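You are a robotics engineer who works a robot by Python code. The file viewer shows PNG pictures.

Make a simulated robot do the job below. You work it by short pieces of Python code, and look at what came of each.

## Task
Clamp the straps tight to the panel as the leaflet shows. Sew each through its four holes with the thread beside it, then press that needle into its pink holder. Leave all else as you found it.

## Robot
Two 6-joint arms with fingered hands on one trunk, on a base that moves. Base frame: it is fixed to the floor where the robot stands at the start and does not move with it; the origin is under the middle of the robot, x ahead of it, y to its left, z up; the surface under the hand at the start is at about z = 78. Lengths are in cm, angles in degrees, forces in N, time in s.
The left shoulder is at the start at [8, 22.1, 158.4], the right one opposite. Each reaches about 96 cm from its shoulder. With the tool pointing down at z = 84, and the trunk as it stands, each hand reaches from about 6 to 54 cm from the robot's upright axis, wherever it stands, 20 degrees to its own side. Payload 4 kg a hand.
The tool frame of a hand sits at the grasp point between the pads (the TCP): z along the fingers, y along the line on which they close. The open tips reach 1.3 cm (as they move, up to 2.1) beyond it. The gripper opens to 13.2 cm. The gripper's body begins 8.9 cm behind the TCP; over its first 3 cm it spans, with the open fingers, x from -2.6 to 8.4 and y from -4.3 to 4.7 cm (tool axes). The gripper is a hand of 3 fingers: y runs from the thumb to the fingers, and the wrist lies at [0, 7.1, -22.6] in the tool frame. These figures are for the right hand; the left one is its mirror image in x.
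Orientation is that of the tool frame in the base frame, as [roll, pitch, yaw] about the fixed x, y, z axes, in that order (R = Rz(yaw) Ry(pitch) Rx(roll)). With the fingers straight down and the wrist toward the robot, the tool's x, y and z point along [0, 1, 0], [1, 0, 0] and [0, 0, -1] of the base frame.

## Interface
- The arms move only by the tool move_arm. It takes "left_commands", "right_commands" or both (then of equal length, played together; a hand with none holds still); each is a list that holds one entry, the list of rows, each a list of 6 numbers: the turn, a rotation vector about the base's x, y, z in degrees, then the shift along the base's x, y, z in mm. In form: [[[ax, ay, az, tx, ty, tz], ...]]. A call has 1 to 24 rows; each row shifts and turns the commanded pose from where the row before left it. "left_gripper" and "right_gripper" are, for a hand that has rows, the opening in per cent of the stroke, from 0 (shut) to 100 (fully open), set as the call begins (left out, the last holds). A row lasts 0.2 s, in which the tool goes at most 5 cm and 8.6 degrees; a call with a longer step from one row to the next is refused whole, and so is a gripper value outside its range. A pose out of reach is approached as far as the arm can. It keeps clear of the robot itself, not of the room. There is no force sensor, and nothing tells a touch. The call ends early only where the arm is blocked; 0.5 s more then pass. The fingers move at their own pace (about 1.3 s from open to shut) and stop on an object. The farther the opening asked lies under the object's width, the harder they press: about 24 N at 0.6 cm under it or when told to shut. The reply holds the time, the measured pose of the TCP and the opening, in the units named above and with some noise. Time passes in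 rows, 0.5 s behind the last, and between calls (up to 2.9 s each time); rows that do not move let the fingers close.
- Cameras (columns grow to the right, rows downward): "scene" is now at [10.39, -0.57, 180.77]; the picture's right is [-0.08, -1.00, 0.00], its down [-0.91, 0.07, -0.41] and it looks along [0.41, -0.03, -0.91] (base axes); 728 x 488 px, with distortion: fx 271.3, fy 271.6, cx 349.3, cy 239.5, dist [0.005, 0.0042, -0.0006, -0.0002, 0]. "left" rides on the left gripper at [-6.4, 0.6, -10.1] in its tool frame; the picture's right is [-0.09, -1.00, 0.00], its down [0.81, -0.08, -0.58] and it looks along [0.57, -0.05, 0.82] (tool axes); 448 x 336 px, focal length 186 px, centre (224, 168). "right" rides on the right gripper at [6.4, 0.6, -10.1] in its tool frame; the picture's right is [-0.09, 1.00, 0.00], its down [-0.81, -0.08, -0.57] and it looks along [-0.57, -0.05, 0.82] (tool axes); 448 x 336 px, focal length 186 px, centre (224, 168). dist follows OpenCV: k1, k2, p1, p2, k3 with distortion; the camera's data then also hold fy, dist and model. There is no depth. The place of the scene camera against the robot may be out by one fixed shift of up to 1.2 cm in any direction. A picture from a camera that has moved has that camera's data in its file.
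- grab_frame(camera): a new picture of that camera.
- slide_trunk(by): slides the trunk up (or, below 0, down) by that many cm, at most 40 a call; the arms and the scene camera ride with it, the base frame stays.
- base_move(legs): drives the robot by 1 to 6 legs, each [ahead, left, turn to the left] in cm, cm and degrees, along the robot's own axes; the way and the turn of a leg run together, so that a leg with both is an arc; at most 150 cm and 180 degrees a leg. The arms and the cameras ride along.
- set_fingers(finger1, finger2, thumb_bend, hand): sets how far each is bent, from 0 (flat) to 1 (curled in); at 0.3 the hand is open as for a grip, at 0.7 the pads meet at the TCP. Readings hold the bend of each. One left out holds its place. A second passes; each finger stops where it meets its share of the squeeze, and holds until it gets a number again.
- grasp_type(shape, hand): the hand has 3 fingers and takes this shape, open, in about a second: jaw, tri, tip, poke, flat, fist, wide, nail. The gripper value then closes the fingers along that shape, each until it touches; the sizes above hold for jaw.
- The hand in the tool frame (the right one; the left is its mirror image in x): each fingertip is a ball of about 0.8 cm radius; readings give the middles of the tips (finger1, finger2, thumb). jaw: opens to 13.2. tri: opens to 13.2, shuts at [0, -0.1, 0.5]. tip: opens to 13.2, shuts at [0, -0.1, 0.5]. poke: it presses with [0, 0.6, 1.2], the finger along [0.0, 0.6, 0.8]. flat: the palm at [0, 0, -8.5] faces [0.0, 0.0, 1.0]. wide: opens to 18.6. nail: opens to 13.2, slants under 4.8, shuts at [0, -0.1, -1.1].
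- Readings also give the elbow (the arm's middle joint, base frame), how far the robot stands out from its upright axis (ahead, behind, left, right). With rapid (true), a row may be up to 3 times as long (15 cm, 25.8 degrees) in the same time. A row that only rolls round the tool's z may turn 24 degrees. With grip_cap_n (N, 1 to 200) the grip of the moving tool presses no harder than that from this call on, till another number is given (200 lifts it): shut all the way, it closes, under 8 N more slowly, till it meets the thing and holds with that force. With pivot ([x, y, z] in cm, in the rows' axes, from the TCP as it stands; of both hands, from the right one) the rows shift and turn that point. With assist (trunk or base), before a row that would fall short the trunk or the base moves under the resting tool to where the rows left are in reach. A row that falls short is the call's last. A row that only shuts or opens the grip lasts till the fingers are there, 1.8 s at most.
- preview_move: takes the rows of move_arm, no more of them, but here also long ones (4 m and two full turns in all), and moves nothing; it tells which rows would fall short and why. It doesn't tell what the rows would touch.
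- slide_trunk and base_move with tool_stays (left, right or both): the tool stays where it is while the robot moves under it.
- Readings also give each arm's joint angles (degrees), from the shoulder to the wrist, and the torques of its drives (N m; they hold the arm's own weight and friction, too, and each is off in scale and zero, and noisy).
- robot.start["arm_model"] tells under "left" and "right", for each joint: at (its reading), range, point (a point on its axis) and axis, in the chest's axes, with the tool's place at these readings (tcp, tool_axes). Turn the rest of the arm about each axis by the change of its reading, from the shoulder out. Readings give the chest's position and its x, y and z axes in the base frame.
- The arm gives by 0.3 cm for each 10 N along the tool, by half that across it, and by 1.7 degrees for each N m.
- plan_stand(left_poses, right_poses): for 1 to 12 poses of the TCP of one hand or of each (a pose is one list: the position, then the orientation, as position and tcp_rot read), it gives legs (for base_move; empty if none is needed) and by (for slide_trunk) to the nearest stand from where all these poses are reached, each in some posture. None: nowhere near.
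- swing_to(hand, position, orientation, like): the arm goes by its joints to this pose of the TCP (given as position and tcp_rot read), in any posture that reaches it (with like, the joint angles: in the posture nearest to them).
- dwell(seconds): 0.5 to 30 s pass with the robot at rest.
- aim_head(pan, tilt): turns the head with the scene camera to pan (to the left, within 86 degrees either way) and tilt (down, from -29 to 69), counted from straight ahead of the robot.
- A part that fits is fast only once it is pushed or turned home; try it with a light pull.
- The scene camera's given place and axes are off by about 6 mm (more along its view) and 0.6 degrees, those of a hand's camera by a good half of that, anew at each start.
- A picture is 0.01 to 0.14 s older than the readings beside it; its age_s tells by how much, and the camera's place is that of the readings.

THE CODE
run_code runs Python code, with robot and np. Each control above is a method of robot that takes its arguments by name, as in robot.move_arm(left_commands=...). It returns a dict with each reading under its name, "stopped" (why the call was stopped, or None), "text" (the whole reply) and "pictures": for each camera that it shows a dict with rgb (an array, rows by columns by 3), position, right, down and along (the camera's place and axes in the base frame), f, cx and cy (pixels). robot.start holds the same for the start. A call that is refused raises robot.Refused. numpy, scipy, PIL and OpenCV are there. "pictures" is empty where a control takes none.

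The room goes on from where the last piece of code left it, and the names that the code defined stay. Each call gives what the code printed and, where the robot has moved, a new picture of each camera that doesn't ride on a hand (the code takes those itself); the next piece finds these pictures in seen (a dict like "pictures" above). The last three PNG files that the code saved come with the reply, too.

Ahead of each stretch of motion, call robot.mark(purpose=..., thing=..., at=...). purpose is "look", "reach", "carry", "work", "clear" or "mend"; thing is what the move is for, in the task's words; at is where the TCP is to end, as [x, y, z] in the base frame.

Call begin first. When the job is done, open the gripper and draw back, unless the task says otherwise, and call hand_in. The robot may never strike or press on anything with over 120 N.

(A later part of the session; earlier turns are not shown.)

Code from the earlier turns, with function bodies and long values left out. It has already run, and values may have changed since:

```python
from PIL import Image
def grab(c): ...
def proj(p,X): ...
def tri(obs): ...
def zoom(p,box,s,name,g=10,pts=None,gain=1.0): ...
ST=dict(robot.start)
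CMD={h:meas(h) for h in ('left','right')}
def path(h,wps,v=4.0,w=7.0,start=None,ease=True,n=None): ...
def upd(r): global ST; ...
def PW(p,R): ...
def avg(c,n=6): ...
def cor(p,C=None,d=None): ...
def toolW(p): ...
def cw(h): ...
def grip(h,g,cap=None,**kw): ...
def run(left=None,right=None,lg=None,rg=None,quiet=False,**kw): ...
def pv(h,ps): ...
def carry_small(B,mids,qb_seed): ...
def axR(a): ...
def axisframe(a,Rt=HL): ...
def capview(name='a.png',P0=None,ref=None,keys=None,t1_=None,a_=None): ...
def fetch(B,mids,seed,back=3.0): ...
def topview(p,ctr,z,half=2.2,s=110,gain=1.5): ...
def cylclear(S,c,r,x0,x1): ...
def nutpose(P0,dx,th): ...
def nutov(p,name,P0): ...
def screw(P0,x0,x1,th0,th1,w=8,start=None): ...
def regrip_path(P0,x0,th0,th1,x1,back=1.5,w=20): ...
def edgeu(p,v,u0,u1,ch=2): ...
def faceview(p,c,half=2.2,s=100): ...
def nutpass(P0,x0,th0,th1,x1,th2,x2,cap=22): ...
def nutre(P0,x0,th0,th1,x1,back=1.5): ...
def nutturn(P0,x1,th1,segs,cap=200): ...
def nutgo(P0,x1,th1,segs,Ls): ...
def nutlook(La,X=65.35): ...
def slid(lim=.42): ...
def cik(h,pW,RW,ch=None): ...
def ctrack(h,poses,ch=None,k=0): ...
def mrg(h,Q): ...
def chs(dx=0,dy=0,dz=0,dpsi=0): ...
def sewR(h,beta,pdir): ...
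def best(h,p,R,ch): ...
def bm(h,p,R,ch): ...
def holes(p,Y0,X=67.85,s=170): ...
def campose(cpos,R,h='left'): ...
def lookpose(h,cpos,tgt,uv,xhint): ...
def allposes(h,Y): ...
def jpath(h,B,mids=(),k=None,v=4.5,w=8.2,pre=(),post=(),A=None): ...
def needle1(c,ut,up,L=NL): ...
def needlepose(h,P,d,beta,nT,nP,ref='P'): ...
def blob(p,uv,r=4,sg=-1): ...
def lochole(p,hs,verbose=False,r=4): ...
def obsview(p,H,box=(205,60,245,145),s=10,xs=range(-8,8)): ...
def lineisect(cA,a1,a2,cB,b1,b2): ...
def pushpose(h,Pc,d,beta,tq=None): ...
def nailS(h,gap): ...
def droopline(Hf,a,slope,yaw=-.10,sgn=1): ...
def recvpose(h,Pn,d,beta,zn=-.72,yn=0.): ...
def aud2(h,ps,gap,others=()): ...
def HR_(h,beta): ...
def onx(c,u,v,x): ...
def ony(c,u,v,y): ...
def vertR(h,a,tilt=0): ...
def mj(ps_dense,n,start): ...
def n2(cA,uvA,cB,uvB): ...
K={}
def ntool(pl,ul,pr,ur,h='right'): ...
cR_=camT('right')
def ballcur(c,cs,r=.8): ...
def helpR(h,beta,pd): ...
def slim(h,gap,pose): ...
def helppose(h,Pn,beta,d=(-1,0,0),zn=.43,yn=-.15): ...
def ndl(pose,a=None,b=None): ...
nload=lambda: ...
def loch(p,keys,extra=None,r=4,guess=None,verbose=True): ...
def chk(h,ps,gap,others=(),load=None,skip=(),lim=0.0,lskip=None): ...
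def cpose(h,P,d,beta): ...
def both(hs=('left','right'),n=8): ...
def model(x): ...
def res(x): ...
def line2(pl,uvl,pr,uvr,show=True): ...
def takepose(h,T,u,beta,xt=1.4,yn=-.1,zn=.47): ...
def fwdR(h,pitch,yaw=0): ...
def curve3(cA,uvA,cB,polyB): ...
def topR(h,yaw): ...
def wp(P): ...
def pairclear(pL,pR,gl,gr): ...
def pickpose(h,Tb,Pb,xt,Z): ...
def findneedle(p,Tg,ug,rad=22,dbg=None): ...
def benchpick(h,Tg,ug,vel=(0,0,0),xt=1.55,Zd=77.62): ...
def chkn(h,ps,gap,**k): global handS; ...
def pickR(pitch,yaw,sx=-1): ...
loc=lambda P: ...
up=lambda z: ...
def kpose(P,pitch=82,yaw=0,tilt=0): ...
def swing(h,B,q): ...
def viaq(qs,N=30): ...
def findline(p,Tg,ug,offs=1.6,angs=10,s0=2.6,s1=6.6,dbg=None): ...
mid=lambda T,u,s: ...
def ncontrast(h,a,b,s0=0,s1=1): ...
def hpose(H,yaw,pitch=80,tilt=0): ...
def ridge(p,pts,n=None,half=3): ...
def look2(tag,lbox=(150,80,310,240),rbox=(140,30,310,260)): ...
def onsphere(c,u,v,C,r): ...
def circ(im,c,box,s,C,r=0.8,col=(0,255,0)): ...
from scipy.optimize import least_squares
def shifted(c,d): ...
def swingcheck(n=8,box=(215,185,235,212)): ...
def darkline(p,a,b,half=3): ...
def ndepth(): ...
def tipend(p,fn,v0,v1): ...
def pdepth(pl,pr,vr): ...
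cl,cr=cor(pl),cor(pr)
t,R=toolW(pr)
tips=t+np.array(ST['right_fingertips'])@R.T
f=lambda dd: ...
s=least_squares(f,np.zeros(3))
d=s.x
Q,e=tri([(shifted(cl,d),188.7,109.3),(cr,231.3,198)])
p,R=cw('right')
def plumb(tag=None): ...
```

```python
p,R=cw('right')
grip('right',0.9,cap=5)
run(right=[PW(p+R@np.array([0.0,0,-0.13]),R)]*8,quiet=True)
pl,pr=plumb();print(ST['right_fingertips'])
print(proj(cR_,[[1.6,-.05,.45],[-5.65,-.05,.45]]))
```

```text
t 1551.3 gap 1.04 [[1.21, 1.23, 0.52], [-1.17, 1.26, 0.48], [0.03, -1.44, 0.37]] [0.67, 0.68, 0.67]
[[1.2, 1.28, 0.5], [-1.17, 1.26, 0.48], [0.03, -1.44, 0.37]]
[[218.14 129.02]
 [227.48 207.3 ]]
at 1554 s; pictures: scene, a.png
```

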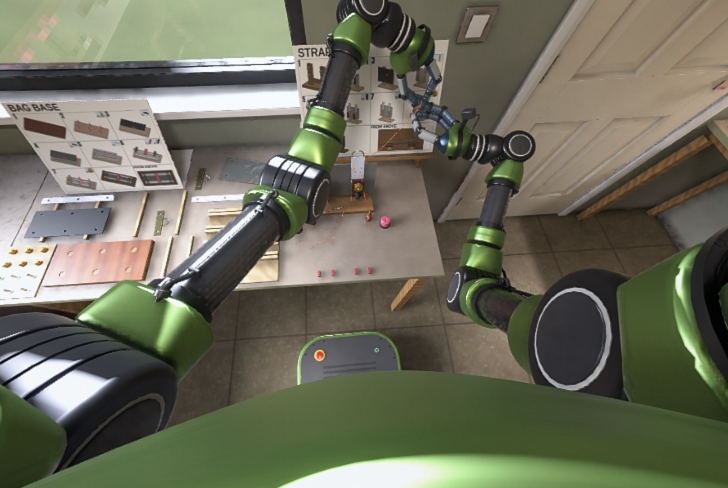

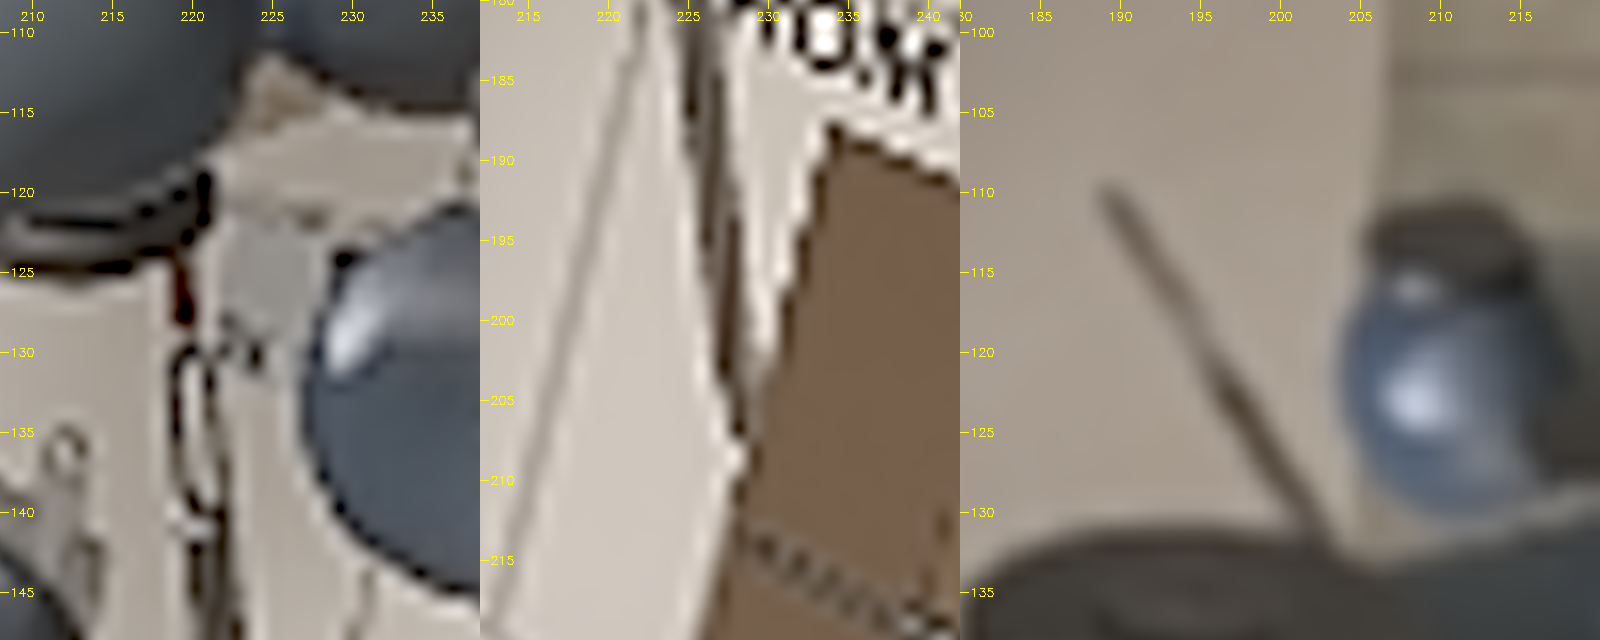

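```python
p,R=cw('right')
run(right=[PW(p+R@np.array([-0.42,0.1,0.0]),R)]*3,quiet=True)
pr=avg('right',6);a=zoom(pr,(190,105,260,225),6,None,g=10,gain=1.5)
r=upd(robot.set_fingers(finger1=0.712,finger2=0.712,thumb_bend=0.712,hand='right'));print(ST['right_fingertips'],ST['right_bend'],ST['right_finger_gap'])
pr=avg('right',6);b=zoom(pr,(190,105,260,225),6,None,g=10,gain=1.5)
run(right=[CMD['right']]*5,quiet=True);print(ST['right_fingertips'],ST['right_bend'],ST['right_finger_gap'])
pr=avg('right',6);c_=zoom(pr,(190,105,260,225),6,None,g=10,gain=1.5)
Image.fromarray(np.hstack([a,b,c_])).save('a.png')
```

```text
[[1.26, 0.67, 0.35], [-1.2, 0.77, 0.41], [-0.07, -0.82, 0.42]] [0.71, 0.7, 0.71] 0.35
[[1.17, 0.59, 0.46], [-1.17, 0.64, 0.37], [-0.07, -0.82, 0.42]] [0.71, 0.71, 0.71] 0.34
at 1559 s; pictures: scene, a.png
```

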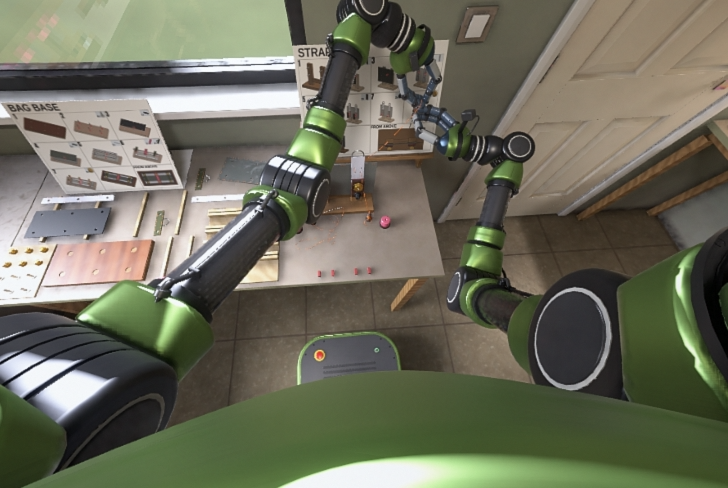

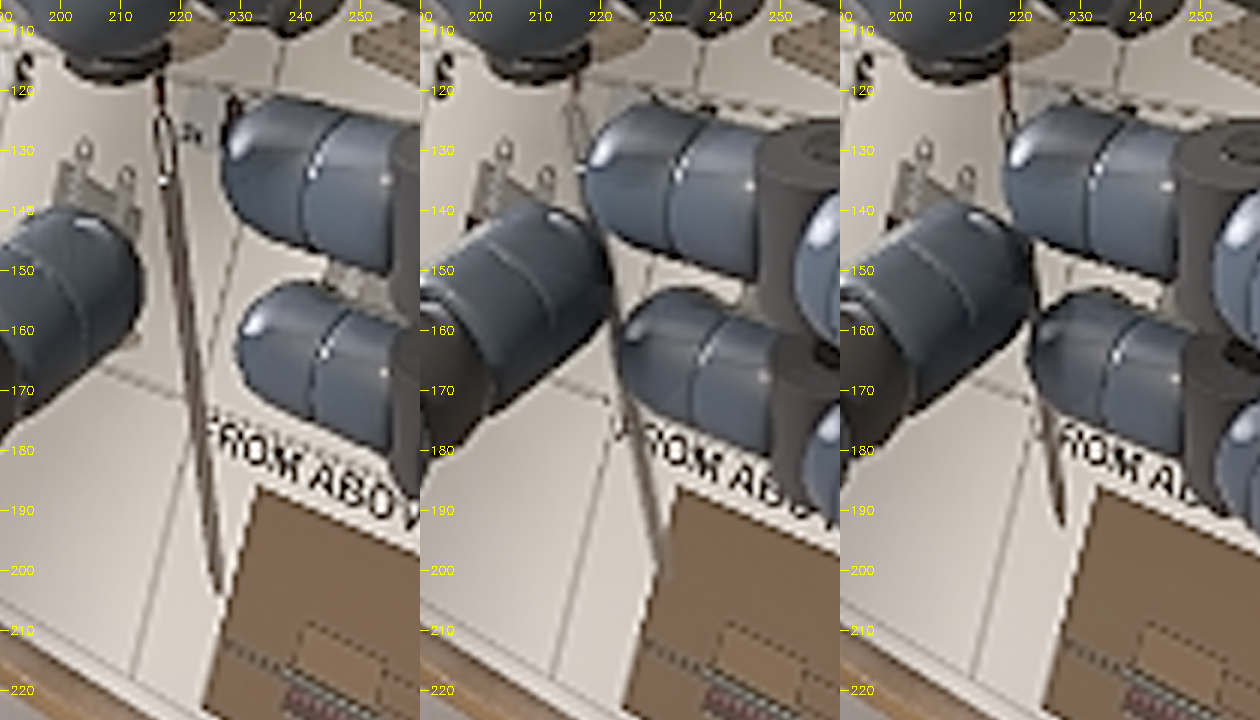

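```python
import linecache
ks=[k for k in linecache.cache if k.startswith('code')];print(len(ks),ks[:3],ks[-3:])
src={int(k[4:]):''.join(linecache.cache[k][2]) for k in ks}
for n in sorted(src):
    s=src[n]
    if ('vertR' in s or "grasp_type" in s or 'helppose' in s) and n<515: print(n,len(s),[w for w in ('vertR','grasp_type','helppose','cpose','nail',"'jaw'") if w in s])
```

```text
568 ['code0', 'code1', 'code2'] ['code565', 'code566', 'code567']
58 305 ['grasp_type']
62 465 ['grasp_type', "'jaw'"]
275 878 ['grasp_type', 'nail']
278 349 ['grasp_type', "'jaw'"]
282 524 ['grasp_type', 'nail']
321 746 ['vertR']
322 924 ['vertR']
344 195 ['grasp_type', "'jaw'"]
349 1282 ['helppose']
350 661 ['helppose']
351 786 ['helppose']
352 634 ['helppose']
355 1375 ['helppose']
360 445 ['helppose', 'cpose']
388 481 ['vertR']
401 589 ['grasp_type', 'nail']
409 730 ['vertR', 'helppose', 'cpose']
412 180 ['helppose', 'cpose']
413 463 ['vertR']
418 530 ['helppose', 'cpose']
419 360 ['helppose', 'cpose']
423 287 ['helppose']
427 639 ['vertR']
429 446 ['grasp_type', "'jaw'"]
461 463 ['grasp_type', 'nail']
500 243 ['vertR', 'helppose', 'cpose']
503 380 ['grasp_type', "'jaw'"]
at 1559 s; pictures: none, as the robot has not moved
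```

```python
for n in list(range(321,324))+list(range(388,402))+list(range(427,446)): print('#---',n);print(src[n][:620])
```

```text
p_,y_ in ((56,0),(56,15),(56,25),(65,15),(45,15)):
    R=fwdR('right',p_,y_);P=np.array([66.3,-17.8,95.8])-R@[0,-.15,.43]
    print(p_,y_,P.round(2),best('right',P,R,ch),'%.2f %s'%envclear(place(handS('right',1.8),P,R)),'%.2f %s'%envclear(place(handS('right',-.5),P,R)),np.linalg.norm(rerr(R,cw('right')[1])).round(0))
print(qof('right'))
print(best('right',(71.7,-30,112),vertR('right',50),ch))
print(inspect.
#--- 428
RT=fwdR('right',56,3);PTn=np.array([66.25,-17.95,95.85])-RT@[0,-.15,.43]
Tpre=(PTn-2.0*RT[:,2],RT)
print(envclear(place(handS('right',13.2),*cw('right'))))
pR=jpath('right',Tpre,mids=[(.35,(62.3,-21.5,100.3)),(.7,(62.3,-19.2,98.6))],k=0)
oL=bodyS('left',0)
ok=chk('right',pR,2.2,others=[oL]);chk('right',pR[:4],10,others=[oL])
audit('right',pR,2.2,others=[oL],every=2)

#--- 429
mark('reach','right thread loop, to keep it off the nut',PTn)
upd(robot.grasp_type(shape='jaw',hand='right'))
run(right=pR,rg=pct(2.2))
pl,pr=both();K['a7']=(pl,pr);ps_=avg('scene',8)
pr['d']=np.zeros(6)
print({k:proj(cor(pr),PT[k]).round(1) for k in ['sRa','sRb','sRc','sRd','RuT','RlT']},proj(cor(pr),TC).round(1))
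zoom(pr,(160,60,300,240),6,'a.png',gain=1.4,pts=None)
zoom(pl,(150,110,290,250),5,'b.png',gain=1.5)
print(ST['left_fingertips'])

#--- 430
pr7=K['a7'][1]
locate(pr7,{'sRa':(208.3,89.5),'sRb':(236.7,87.6),'sRc':(212.4,107.8),'sRd':(237.4,106.4),'RuT':(231.0,164.7)})
believe('right',pr7)
pr6=cr
TC2=curve3(cr,[(198,154),(190,147.5),(182,142),(174,137.7),(165,134),(152,130.3)],cor(pr7),[(213.5,107),(215,122),(217,133),(219.5,146),(220.5,155),(220.3,167),(216,175)])
Tg=(PTn+[0,.05,0],RT)
print([(RT.T@(x-Tg[0])).round(2) for x in TC2])
pR=path('right',[PW(*Tg)],n=4)
assert chk('right',pR,1.8,lim=-.15)
run(right=pR,rg=pct(1.8))
grip('right',0,cap=6)
pr=avg('right');K['a8']=pr
zoom(pr,(160,60,300,240),6,'a.png',gain=1.4,pts=None)

#--- 431
c=cw('right')
A=(np.array([63.0,-18.2,96.6]),RT)
pR=path('right',[PW(*A)],n=6)
assert chk('right',pR,0,lim=-.15)
mark('work','hold right thread loop clear of the nut',A[0])
run(right=pR)
pr=avg('right');K['a9']=pr;print(ST['right_fingertips'])
zoom(pr,(160,60,300,240),6,'a.png',gain=1.4,pts=None)
ps_=avg('scene',8);zoom(ps_,(335,150,385,230),10,'b.png',gain=1.3)

#--- 432
locate(pr,{'sRa':(208.3,67),'sRb':(237,64.3),'sRc':(212.7,88.3),'sRd':(237.6,86.7),'RuT':(231.0,149.7)})
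c9=cor(pr);t,R=toolW(pr)
pin=t+R@[-.6,0,.45];print(pin)
Lc=np.linspace(PT['sRc']+[0,-.2,0],pin,12)
im=overlay(pr,(190,70,270,200),8,[(proj(c9,np.vstack([TC2,TC[-2:]])),(0,255,0)),(proj(c9,Lc),(0,255,255))],g=10)
Image.fromarray(im).save('a.png')
pl=avg('left');zoom(pl,(150,110,290,250),5,'b.png',gain=1.5)

#--- 433
A=(np.array([62.8,-20.8,96.6]),RT)
pR=path('right',[PW(*A)],n=5)
assert chk('right',pR,0)
mark('work','hold right thread loop clear of the nut',A[0])
run(right=pR)
pr=avg('right');K['a10']=pr;print(ST['right_fingertips'])
zoom(pr,(130,60,300,240),6,'a.png',gain=1.4,pts=None)
ps_=avg('scene',8);zoom(ps_,(335,150,385,230),10,'b.png',gain=1.3)
pl=avg('left');zoom(pl,(180,170,260,240),10,'c.png',gain=1.8)

#--- 434
cL=cw('left');cR=cw('right')
q=np.array([-.6,0,.45]);pin=cR[0]+cR[1]@q
R2=fwdR('right',80,15);B=(pin+[0,0,.6]-R2@q,R2)
pR=path('right',[PW(*B)],n=6)
pL=path('left',[PW(cL[0]+[1.6,0,.1],cL[1])],n=6)
assert chk('right',pR,0) and chk('left',pL,0)
mark('work','pull right needle through hole a',cL[0]+[1.6,0,.1])
run(left=pL,right=pR)
pl,pr=both();K['a11']=(pl,pr);print(ST['right_fingertips'],ST['left_fingertips'])
zoom(pr,(130,60,300,260),5,'a.png',gain=1.4,pts=None)
zoom(pl,(150,110,290,260),6,'b.png',gain=1.6)

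#--- 435
R2=cw('right')[1];q=np.array([-.6,0,.45])
wps=[(np.array(p)-R2@q,R2) for p in ((60.8,-21.0,92.3),(58.8,-21.0,91.0))]
pR=smooth('right',wps,r=1.5,v=1.2)
assert chk('right',pR,0)
mark('work','lift right thread loop off the cap',wps[-1][0])
run(right=pR)
pl,pr=both();K['a12']=(pl,pr);print(ST['right_fingertips'],ST['left_fingertips'])
zoom(pr,(130,20,300,260),4.5,'a.png',gain=1.4,pts=None)
zoom(pl,(150,110,290,260),5,'b.png',gain=1.6)
ps_=avg('scene',8);zoom(ps_,(335,150,385,230),10,'c.png',gain=1.3)

#--- 436
locate(pr,{'sRc':(202.5,23.5),'sRd':(223.5,22.3),'RuT':(214.2,95.6),'LlT':(133,129)} if False else {'sRc':(202.5,23.5),'sRd':(223.5,22.3),'RuT':(214.2,95.6)})
ps_['d']=np.zeros(6);locate(ps_,{'sRa':(354.3,167.8),'sRb':(360.4,167.6),'sRc':(354.4,171.8),'sRd':(360.2,171.6)})
cr,cs=cor(pr),cor(ps_)
for uv in [(207.5,70),(209,88),(210.5,110),(211.5,122),(212.5,134)]:
    print(uv,[(onx(cr,*uv,x).round(2).tolist(),proj(cs,onx(cr,*uv,x)).round(1).tolist()) for x in (65.2,65.6,66.0)])
for uv in [(223,76),(228.5,105),(229.3,120),(235,90),(238.5,120)]:
    print(uv,[(onx(cr,*uv,x).round(2).tolist(),proj(cs,onx(cr,*uv,x)).
#--- 437
mark('mend','right thread loop caught under the cap',(65.5,-18,88.6))
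r=upd(robot.set_fingers(finger1=0.655,finger2=0.45,thumb_bend=0.655,hand='right'))
print(r['right_fingertips'],r['right_bend'],r['left_fingertips'])

#--- 438
r=robot.grab_frame(camera='right');print({k:v for k,v in r.items() if k not in ('pictures','text')})
pl,pr=both()
zoom(pr,(130,60,340,260),4.5,'a.png',gain=1.4,pts=None)
zoom(pl,(150,110,290,260),5,'b.png',gain=1.6)

#--- 439
locate(pr,{'sRc':blob(pr,(202.5,23.5),3),'RuT':(214.2,95.6)})
believe('right',pr)
R3=fwdR('right',86,4);P3=np.array([65.98,-17.75,89.72])-R3@[1.2,0,.52];print(P3,[ (P3+R3@np.array(x)).round(2) for x in ([1.2,1.65,.51],[0,-1.6,.4],[-1.2,5.2,1.2])])
pR=smooth('right',[(P3-3.0*R3[:,2],R3),(P3-1.2*R3[:,2],R3)],r=1.5,v=2)
print(chk('right',pR,1.6))
mark('mend','right thread loop caught under the cap',P3)
r=run(right=pR);print(r['right_fingertips'],r['right_bend'])
pr=avg('right');K['a13']=pr
zoom(pr,(150,40,320,220),5.5,'a.png',gain=1.4,pts=None)
pr['d']=np.zeros(6);print({k:proj(cor(pr),PT[k]).round(1) for k in ['sRc
#--- 440
locate(pr,{'RuT':(230.6,87.5),'RlT':(235.3,157.5)})
cr=cor(pr);t,R=toolW(pr);print(t,cw('right')[0])
for uv in [(217,108),(219.3,125),(221.5,142),(223.6,155)]: print([onx(cr,*uv,x).round(2) for x in (65.2,65.6)])
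pR=path('right',[PW(P3+[.08,.05,0],R3)],n=3)
r=run(right=pR)
r=upd(robot.set_fingers(finger1=0.725,thumb_bend=0.725,hand='right'));print(r['right_fingertips'],r['right_bend'])
pr=avg('right');K['a14']=pr
zoom(pr,(150,40,320,220),5.5,'a.png',gain=1.4,pts=None)

#--- 441
c=cw('right')
r=run(right=[PW(c[0]+[-.3,0,0],c[1])]*3);print(r['right_fingertips'],r['right_bend'])
pr=avg('right');K['a15']=pr
zoom(pr,(150,40,320,220),5.5,'a.png',gain=1.4,pts=None)

#--- 442
c=cw('right');q=np.array([1.17,1.0,.6]);fb=c[0]+c[1]@q
R4=fwdR('right',93,-2);B=(fb+[-.22,0,0]-R4@q,R4);print(B[0],best('right',*B,chest()))
print('thumb',c[0]+c[1]@[0,-.6,.3],B[0]+R4@[0,-.6,.3])
pR=path('right',[PW(*B)],n=4)
r=run(right=pR);print(r['right_fingertips'],r['right_bend'])
pl,pr=both();K['a16']=pr
zoom(pr,(150,40,320,220),5.5,'a.png',gain=1.4,pts=None)
zoom(pl,(150,110,290,260),5,'b.png',gain=1.6)

#--- 443
r=upd(robot.set_fingers(finger1=0.725,hand='right'));print(r['right_fingertips'],r['right_bend'],r['left_fingertips'])
pl,pr=both();K['a17']=pr
zoom(pr,(150,40,320,220),5.5,'a.png',gain=1.4,pts=None)
zoom(pl,(150,110,290,260),5,'b.png',gain=1.6)

#--- 444
q=np.array([.6,0,.35]);R4=cw('right')[1];R5=fwdR('right',85,10);R6=fwdR('right',78,20)
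wps=[(np.array(p)-R@q,R) for p,R in (((62.6,-18.2,88.9),fwdR('right',90,2)),((61.4,-21.3,91.0),R5))]
pR=smooth('right',wps,r=1.2,v=1.0,w=4)
chk('right',pR[2:],0)
mark('mend','right thread loop caught under the cap',wps[-1][0])
r=run(right=pR);print(r['right_fingertips'],r['left_fingertips'])
pl,pr=both();K['a18']=pr
zoom(pr,(130,20,320,240),4.5,'a.png',gain=1.4,pts=None)
zoom(pl,(150,110,290,260),5,'b.png',gain=1.6)
ps_=avg('scene',12);zoom(ps_,(340,160,385,220),14,'c.png',gain=1.3,g=5)

#--- 445
grip('right',4.0,cap=20)
pl,pr=both(n=12);K['a19']=(pl,pr)
zoom(pr,(160,10,260,190),6,'a.png',gain=1.6,pts=None)
zoom(pl,(150,110,340,260),5,'b.png',gain=1.6)
ps_=avg('scene',16);zoom(ps_,(340,160,385,220),14,'c.png',gain=1.3,g=5)
at 1559 s; pictures: none, as the robot has not moved
```

```python
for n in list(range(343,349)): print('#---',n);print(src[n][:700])
ims=[zoom(K[k][1],(190,110,270,225),6,None,g=10,gain=1.6) for k in ('c0','c1','c2') if k in K and isinstance(K[k],tuple)]
Image.fromarray(np.hstack(ims)).save('a.png')
```

```text
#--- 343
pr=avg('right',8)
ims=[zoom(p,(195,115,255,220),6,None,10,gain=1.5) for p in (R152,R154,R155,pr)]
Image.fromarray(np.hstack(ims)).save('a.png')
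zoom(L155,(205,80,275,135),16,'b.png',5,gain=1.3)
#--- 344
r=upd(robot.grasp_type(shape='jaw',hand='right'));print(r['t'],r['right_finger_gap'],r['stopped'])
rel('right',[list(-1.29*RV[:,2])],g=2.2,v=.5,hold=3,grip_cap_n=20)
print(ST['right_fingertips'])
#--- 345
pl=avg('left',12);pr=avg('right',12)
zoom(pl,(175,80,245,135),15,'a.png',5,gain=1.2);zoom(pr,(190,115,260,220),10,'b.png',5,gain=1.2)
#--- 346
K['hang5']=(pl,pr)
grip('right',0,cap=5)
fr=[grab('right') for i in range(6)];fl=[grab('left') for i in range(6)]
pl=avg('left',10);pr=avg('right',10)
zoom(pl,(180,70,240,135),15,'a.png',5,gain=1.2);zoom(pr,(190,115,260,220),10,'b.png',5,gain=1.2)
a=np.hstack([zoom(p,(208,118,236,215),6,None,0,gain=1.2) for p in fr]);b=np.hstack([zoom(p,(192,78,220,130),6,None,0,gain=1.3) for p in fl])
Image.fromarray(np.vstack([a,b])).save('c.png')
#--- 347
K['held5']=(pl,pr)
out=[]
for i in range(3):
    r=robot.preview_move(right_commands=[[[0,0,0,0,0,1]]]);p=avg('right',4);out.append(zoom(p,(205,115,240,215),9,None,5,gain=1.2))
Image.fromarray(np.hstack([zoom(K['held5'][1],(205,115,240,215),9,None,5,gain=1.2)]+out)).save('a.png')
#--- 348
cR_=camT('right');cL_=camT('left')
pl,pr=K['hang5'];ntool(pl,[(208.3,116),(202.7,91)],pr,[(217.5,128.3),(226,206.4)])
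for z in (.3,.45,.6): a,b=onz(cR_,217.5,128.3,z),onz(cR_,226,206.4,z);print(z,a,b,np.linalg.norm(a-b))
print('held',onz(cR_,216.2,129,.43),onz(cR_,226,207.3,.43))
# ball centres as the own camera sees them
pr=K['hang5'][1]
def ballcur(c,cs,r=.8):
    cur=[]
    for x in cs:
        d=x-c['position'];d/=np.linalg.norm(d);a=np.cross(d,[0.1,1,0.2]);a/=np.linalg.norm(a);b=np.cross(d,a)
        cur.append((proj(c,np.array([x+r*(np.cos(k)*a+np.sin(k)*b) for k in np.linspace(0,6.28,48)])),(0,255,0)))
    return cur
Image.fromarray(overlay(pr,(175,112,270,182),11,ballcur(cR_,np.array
at 1559 s; pictures: a.png
```

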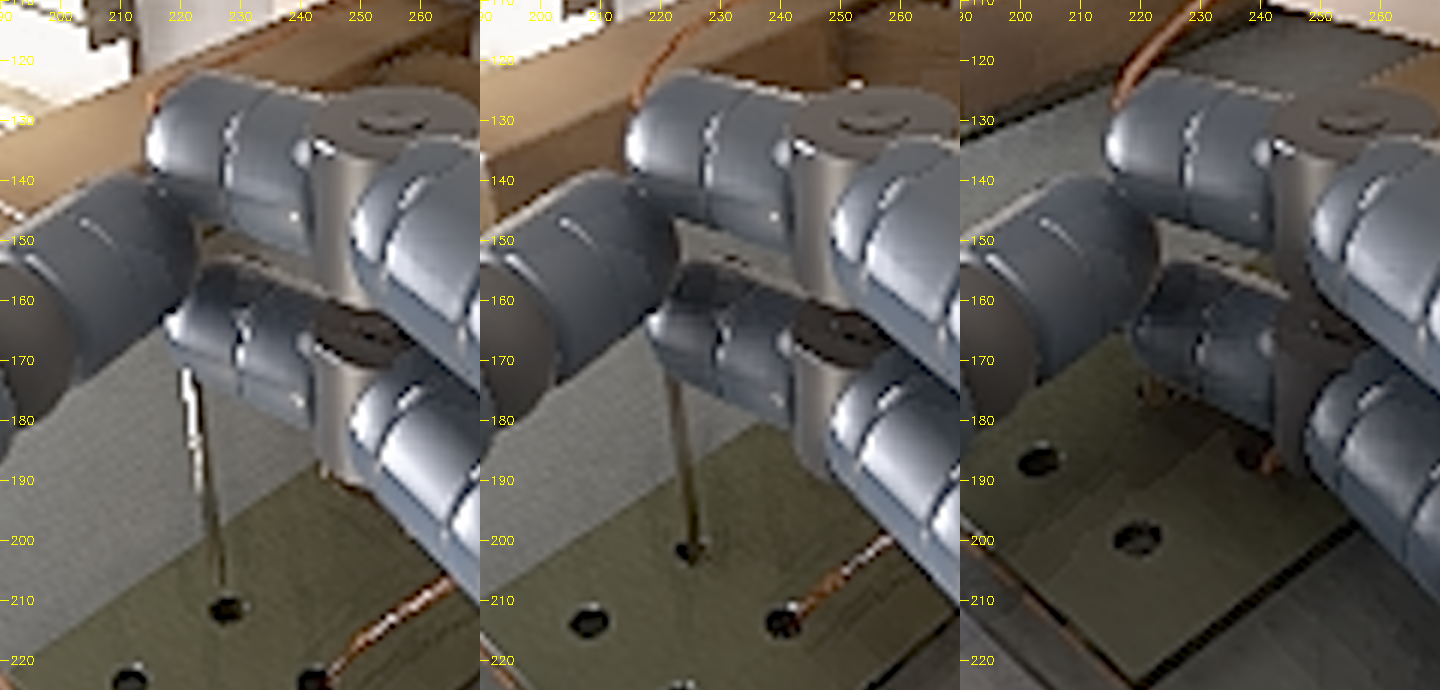

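```python
p,R=cw('right')
grip('right',2.0,cap=5)
run(right=[PW(p+R@np.array([0.40,0.03,0.0]),R)]*8,quiet=True)
def plumb2():
    pr=avg('right',14);h5=K['hang5'][1]
    ims=[]
    for q in (h5,pr): ims+=[zoom(q,(208,120,230,146),18,None,g=5,gain=1.6),zoom(q,(216,190,238,216),18,None,g=5,gain=1.3)]
    Image.fromarray(np.hstack([ims[0],ims[2],ims[1],ims[3]])).save('a.png');return pr
pr=plumb2();print(ST['right_fingertips'])
```

```text
t 1563.1 gap 1.93 [[1.16, 1.77, 0.52], [-1.23, 1.88, 0.48], [-0.08, -1.92, 0.4]] [0.64, 0.64, 0.64]
[[1.16, 1.77, 0.52], [-1.23, 1.88, 0.48], [-0.08, -1.92, 0.4]]
at 1565 s; pictures: scene, a.png
```

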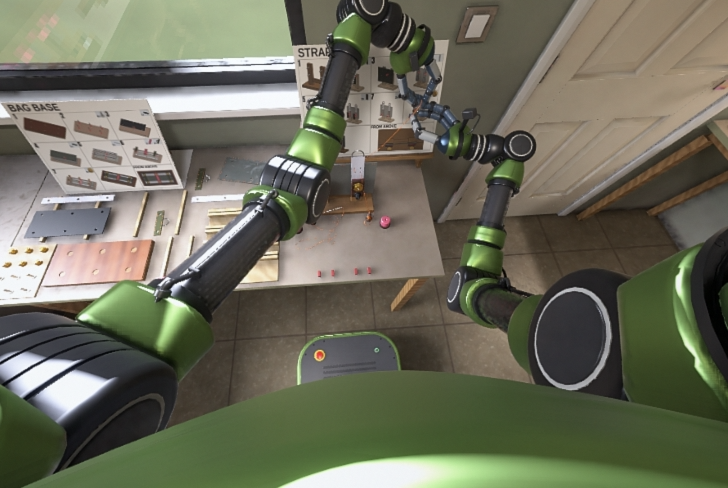

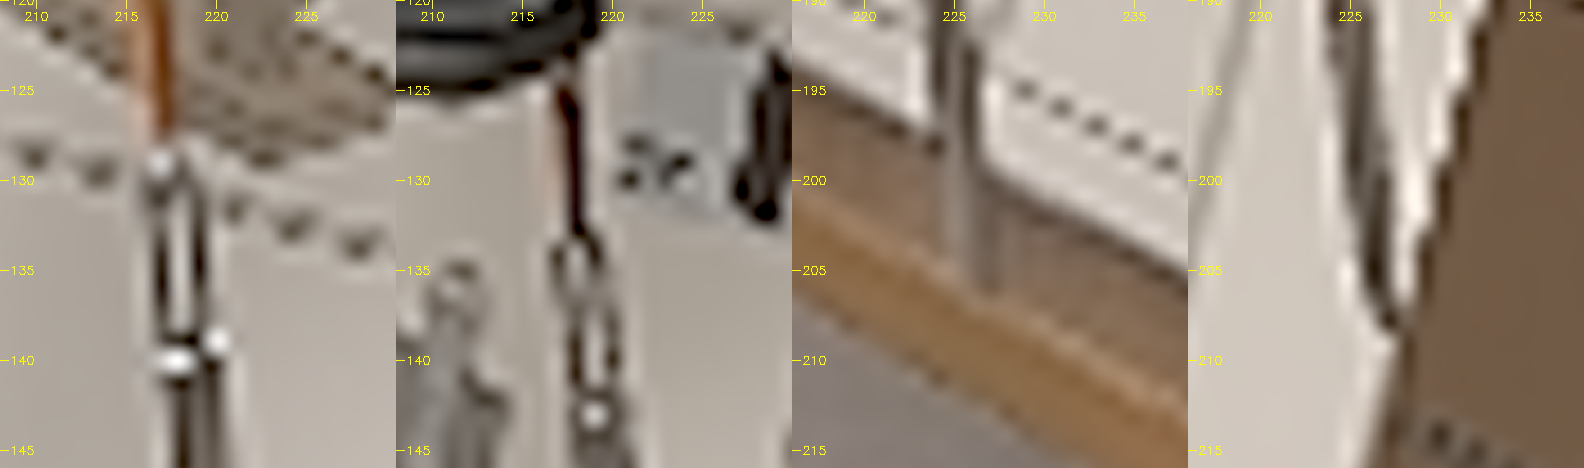

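```python
print(needle1(cR_,(217.4,128.7),(226.3,206.6)),needle1(cR_,(218.0,132.7),(227.2,208.6)))
print(needle1(cR_,(218.6,139.7),(226.3,206.6),L=6.42),needle1(cR_,(219,143),(227.2,208.6),L=6.42))
print(needle1(cR_,(219,141),(227,208.2),L=6.42),needle1(cR_,(220.5,140.5),(228.3,207),L=6.42))
pl=avg('left',12);cl,cr=cor(pl),cor(pr);t,R=toolW(pr);tips=t+np.array(ST['right_fingertips'])@R.T
a=zoom(pl,(180,98,240,138),16,None,g=5,gain=1.3)
for C in tips[:2]: circ(a,cl,(180,98),16,C)
Image.fromarray(a).save('a.png');print(proj(cl,tips))
```

```text
(array([ 1.58, -0.1 ,  0.56]), array([-5.67, -0.15,  0.56])) (array([ 1.28, -0.1 ,  0.59]), array([-5.97, -0.1 ,  0.59]))
(array([ 0.83, -0.11,  0.48]), array([-5.59, -0.15,  0.48])) (array([ 0.59, -0.11,  0.47]), array([-5.83, -0.09,  0.47]))
(array([ 0.82, -0.08,  0.3 ]), array([-5.6 , -0.09,  0.3 ])) (array([0.75, 0.01, 0.49]), array([-5.67,  0.02,  0.49]))
[[229.36 129.7 ]
 [219.48 115.88]
 [187.58 151.74]]
at 1568 s; pictures: a.png
```

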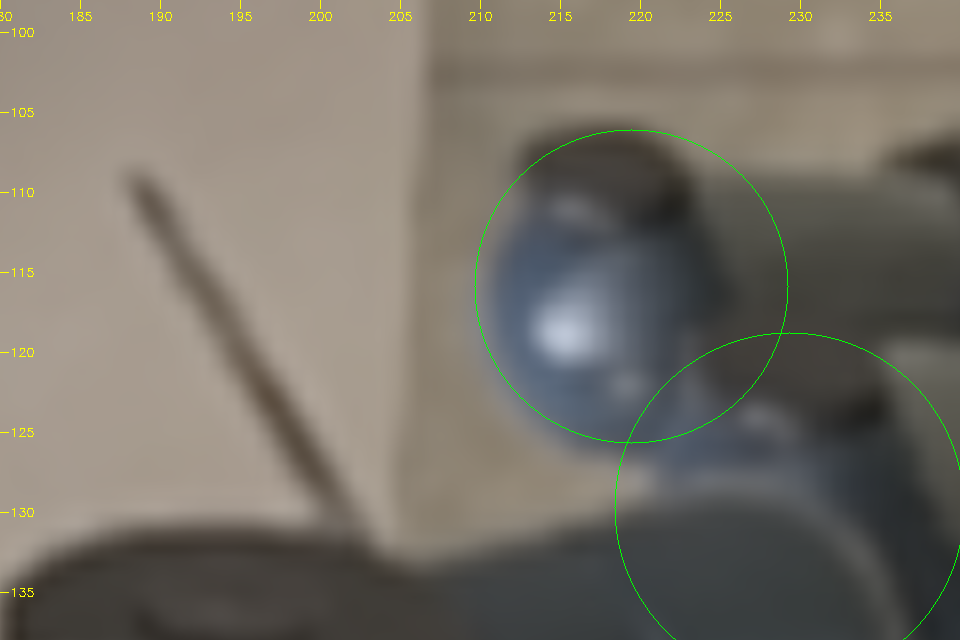

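```python
p,R=cw('right')
run(right=[PW(p+R@np.array([-0.27,0.0,0.0]),R)]*3,quiet=True)
pr=plumb2();Image.open('a.png').save('b.png');K['g30pre']=pr
grip('right',0,cap=5);run(right=[CMD['right']]*4,quiet=True);print(ST['right_fingertips'],ST['right_finger_gap'])
pl,pr=look2('g30',lbox=(150,90,290,230),rbox=(170,80,280,230))
```

```text
t 1573.9 gap 0.02 [[1.22, 0.58, 0.5], [-1.26, 0.35, 0.5], [-0.02, -0.41, 0.32]] [0.71, 0.72, 0.7]
[[1.23, 0.4, 0.51], [-1.26, 0.35, 0.5], [-0.02, -0.41, 0.32]] 0.02
at 1575 s; pictures: scene, b.png, a.png
```

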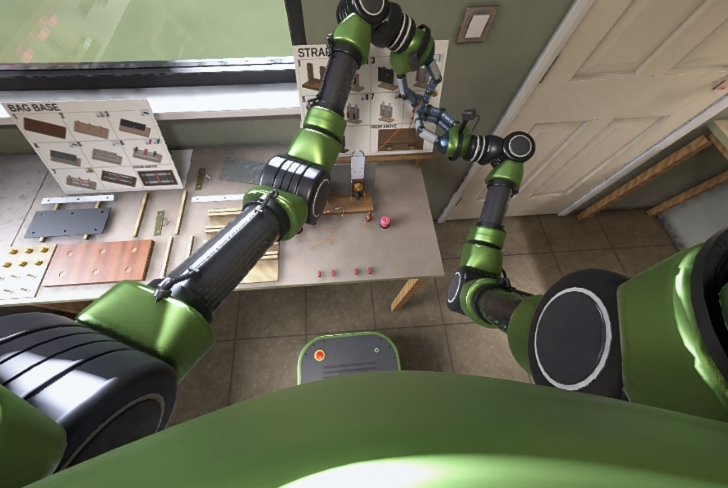

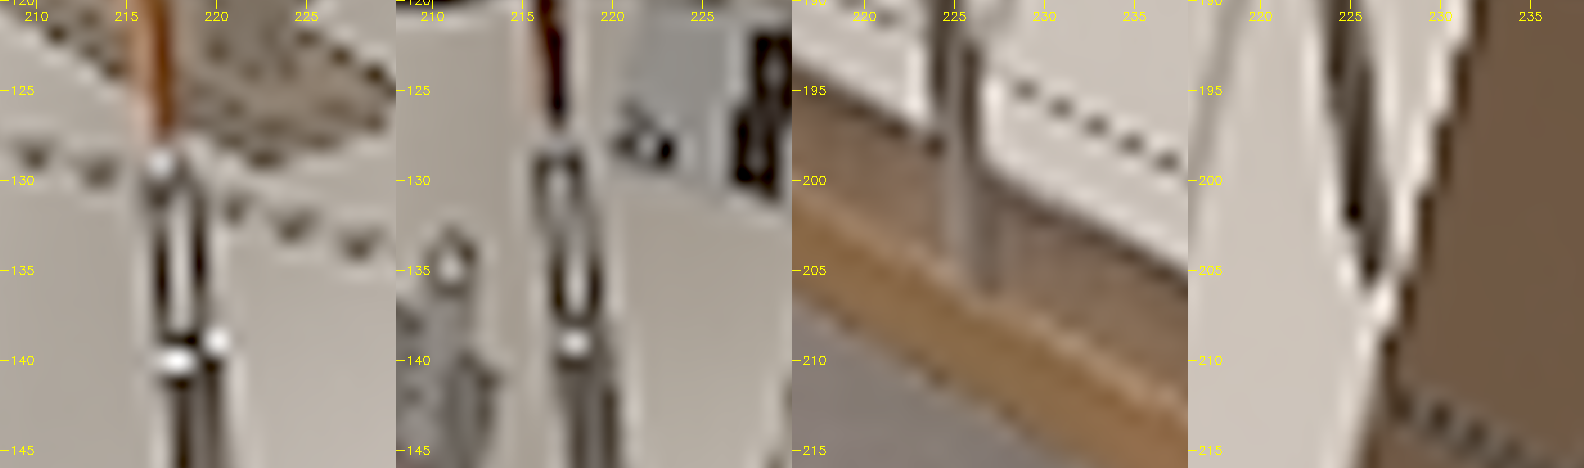

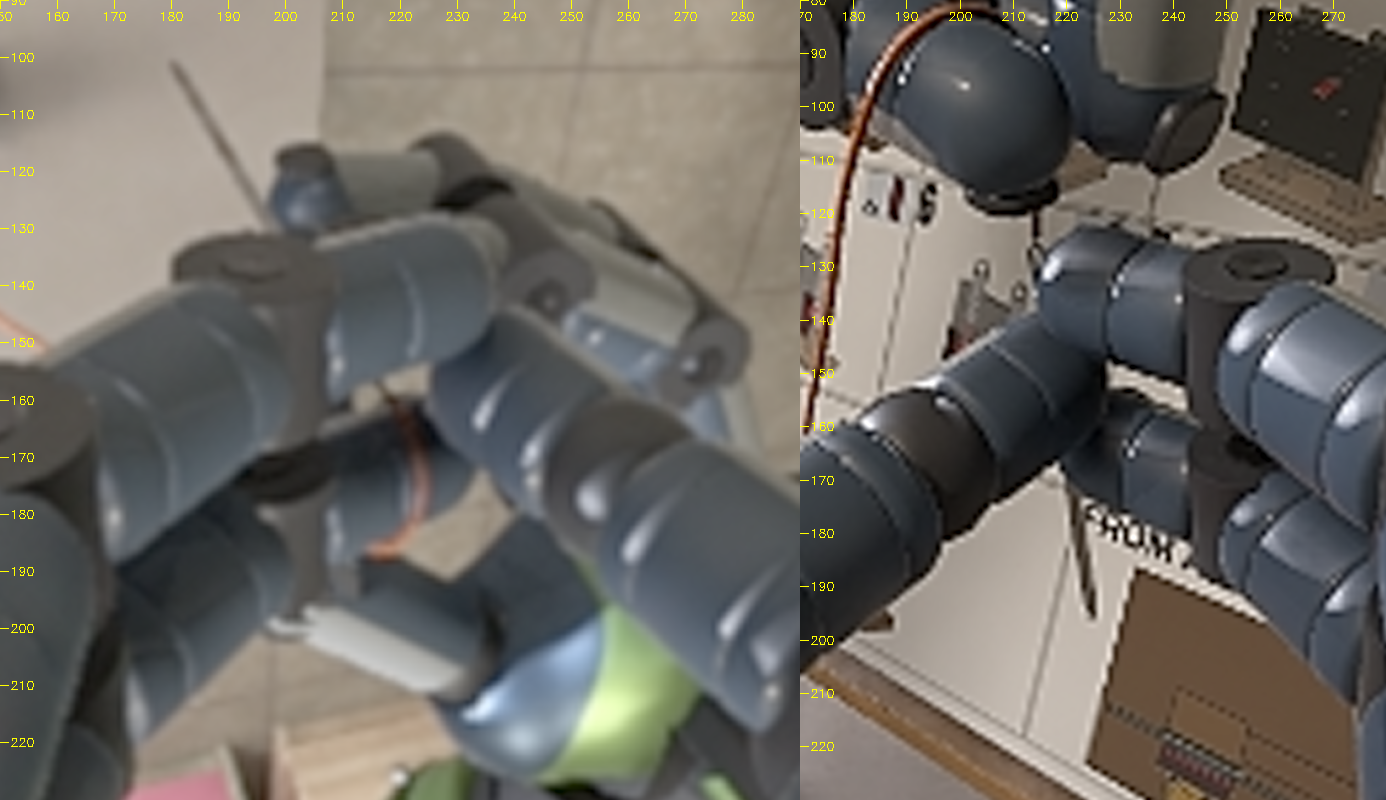

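```python
p,R=cw('right')
grip('right',1.6,cap=15)
run(right=[PW(p+R@np.array([0.0,0.0,0.09]),R)]*8,quiet=True)
pr=plumb2();K['g31pre']=pr
```

```text
t 1578.8 gap 1.44 [[1.19, 1.47, 0.58], [-1.25, 1.65, 0.49], [-0.01, -1.72, 0.39]] [0.65, 0.65, 0.66]
at 1581 s; pictures: scene, a.png
```

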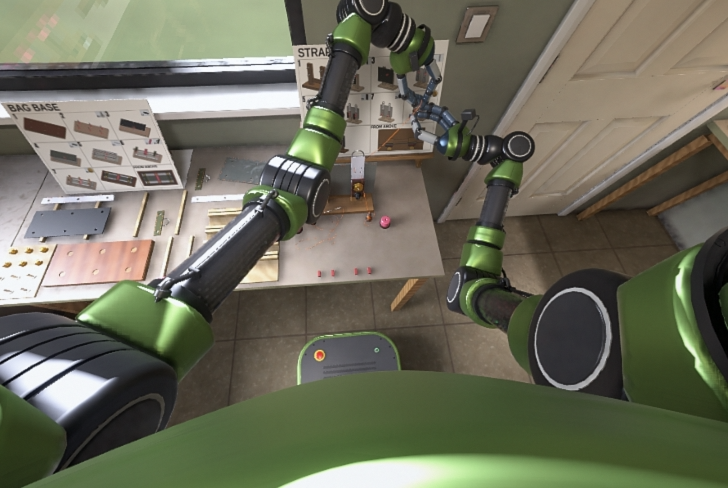

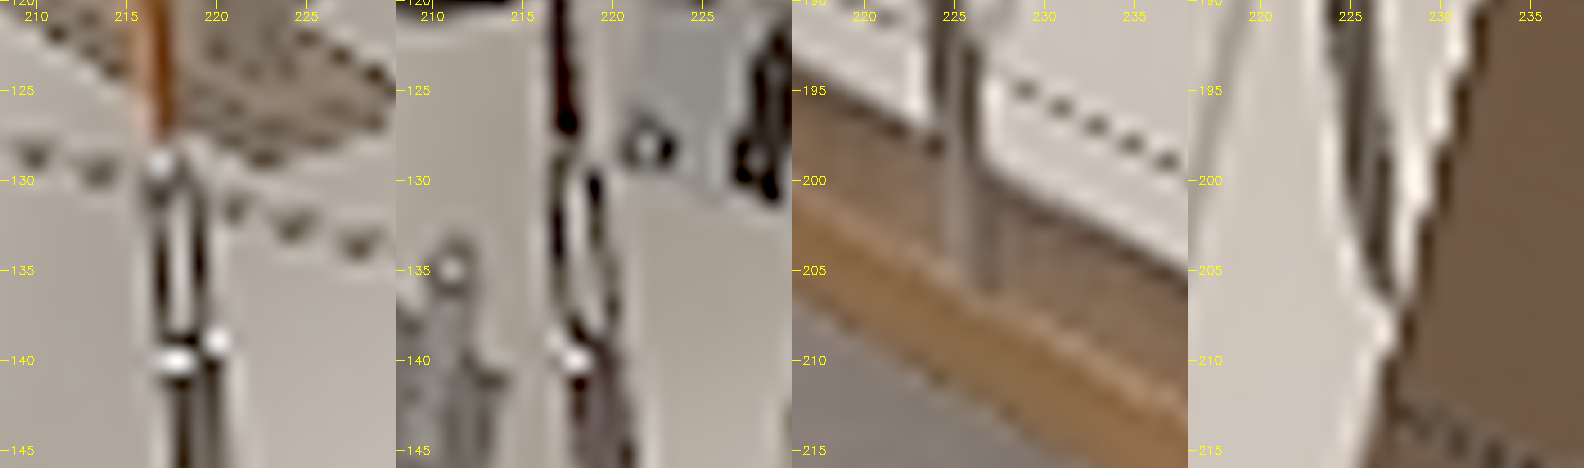

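```python
grip('right',0,cap=15)
f1=grab('right')
run(right=[CMD['right']]*4,quiet=True);print(ST['right_fingertips'],ST['right_finger_gap'])
pr=avg('right',4)
Image.fromarray(np.hstack([zoom(q,(190,110,270,230),6,None,g=10,gain=1.6) for q in (f1,pr)])).save('a.png')
```

```text
t 1584.8 gap 0.0 [[1.14, 0.59, 0.51], [-1.14, 0.72, 0.49], [-0.03, -0.7, 0.27]] [0.71, 0.7, 0.72]
[[1.14, 0.59, 0.51], [-1.14, 0.72, 0.49], [-0.03, -0.7, 0.27]] 0.0
at 1586 s; pictures: scene, a.png
```

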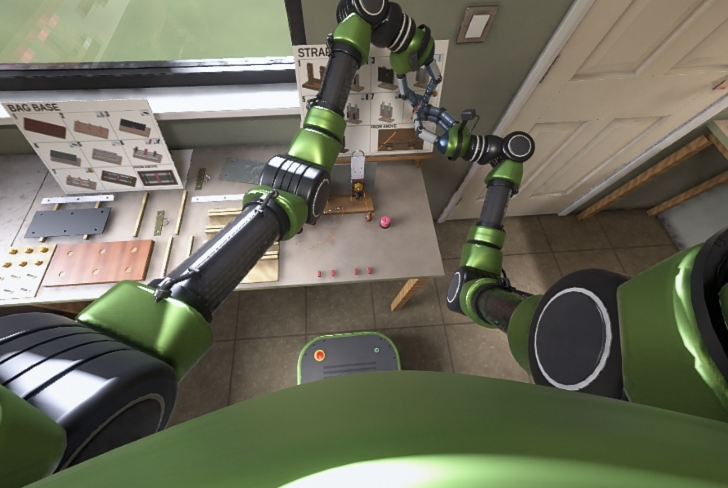

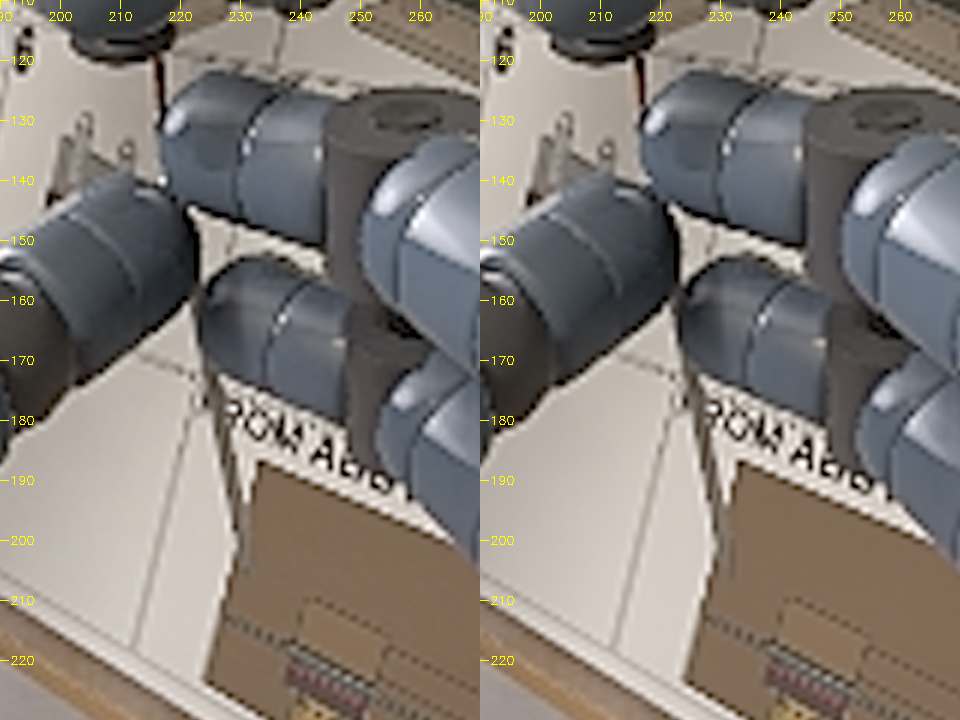

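```python
pl,pr=both(n=12);K['held_b']=(pl,pr)
a=zoom(pr,(205,118,245,213),8,None,g=5,gain=1.5);b=zoom(pl,(180,98,225,145),16,None,g=5,gain=1.3);c_=zoom(pr,(222,188,242,212),31,None,g=5,gain=1.5)
h=min(len(a),len(b),len(c_));Image.fromarray(np.hstack([a[:h],b[:h],c_[:h]])).save('a.png')
r=robot.preview_move(right_commands=[[[0,0,0,0,0,1]]]);print(r.get('right_fingertips'))
```

```text
None
at 1590 s; pictures: scene, a.png
```

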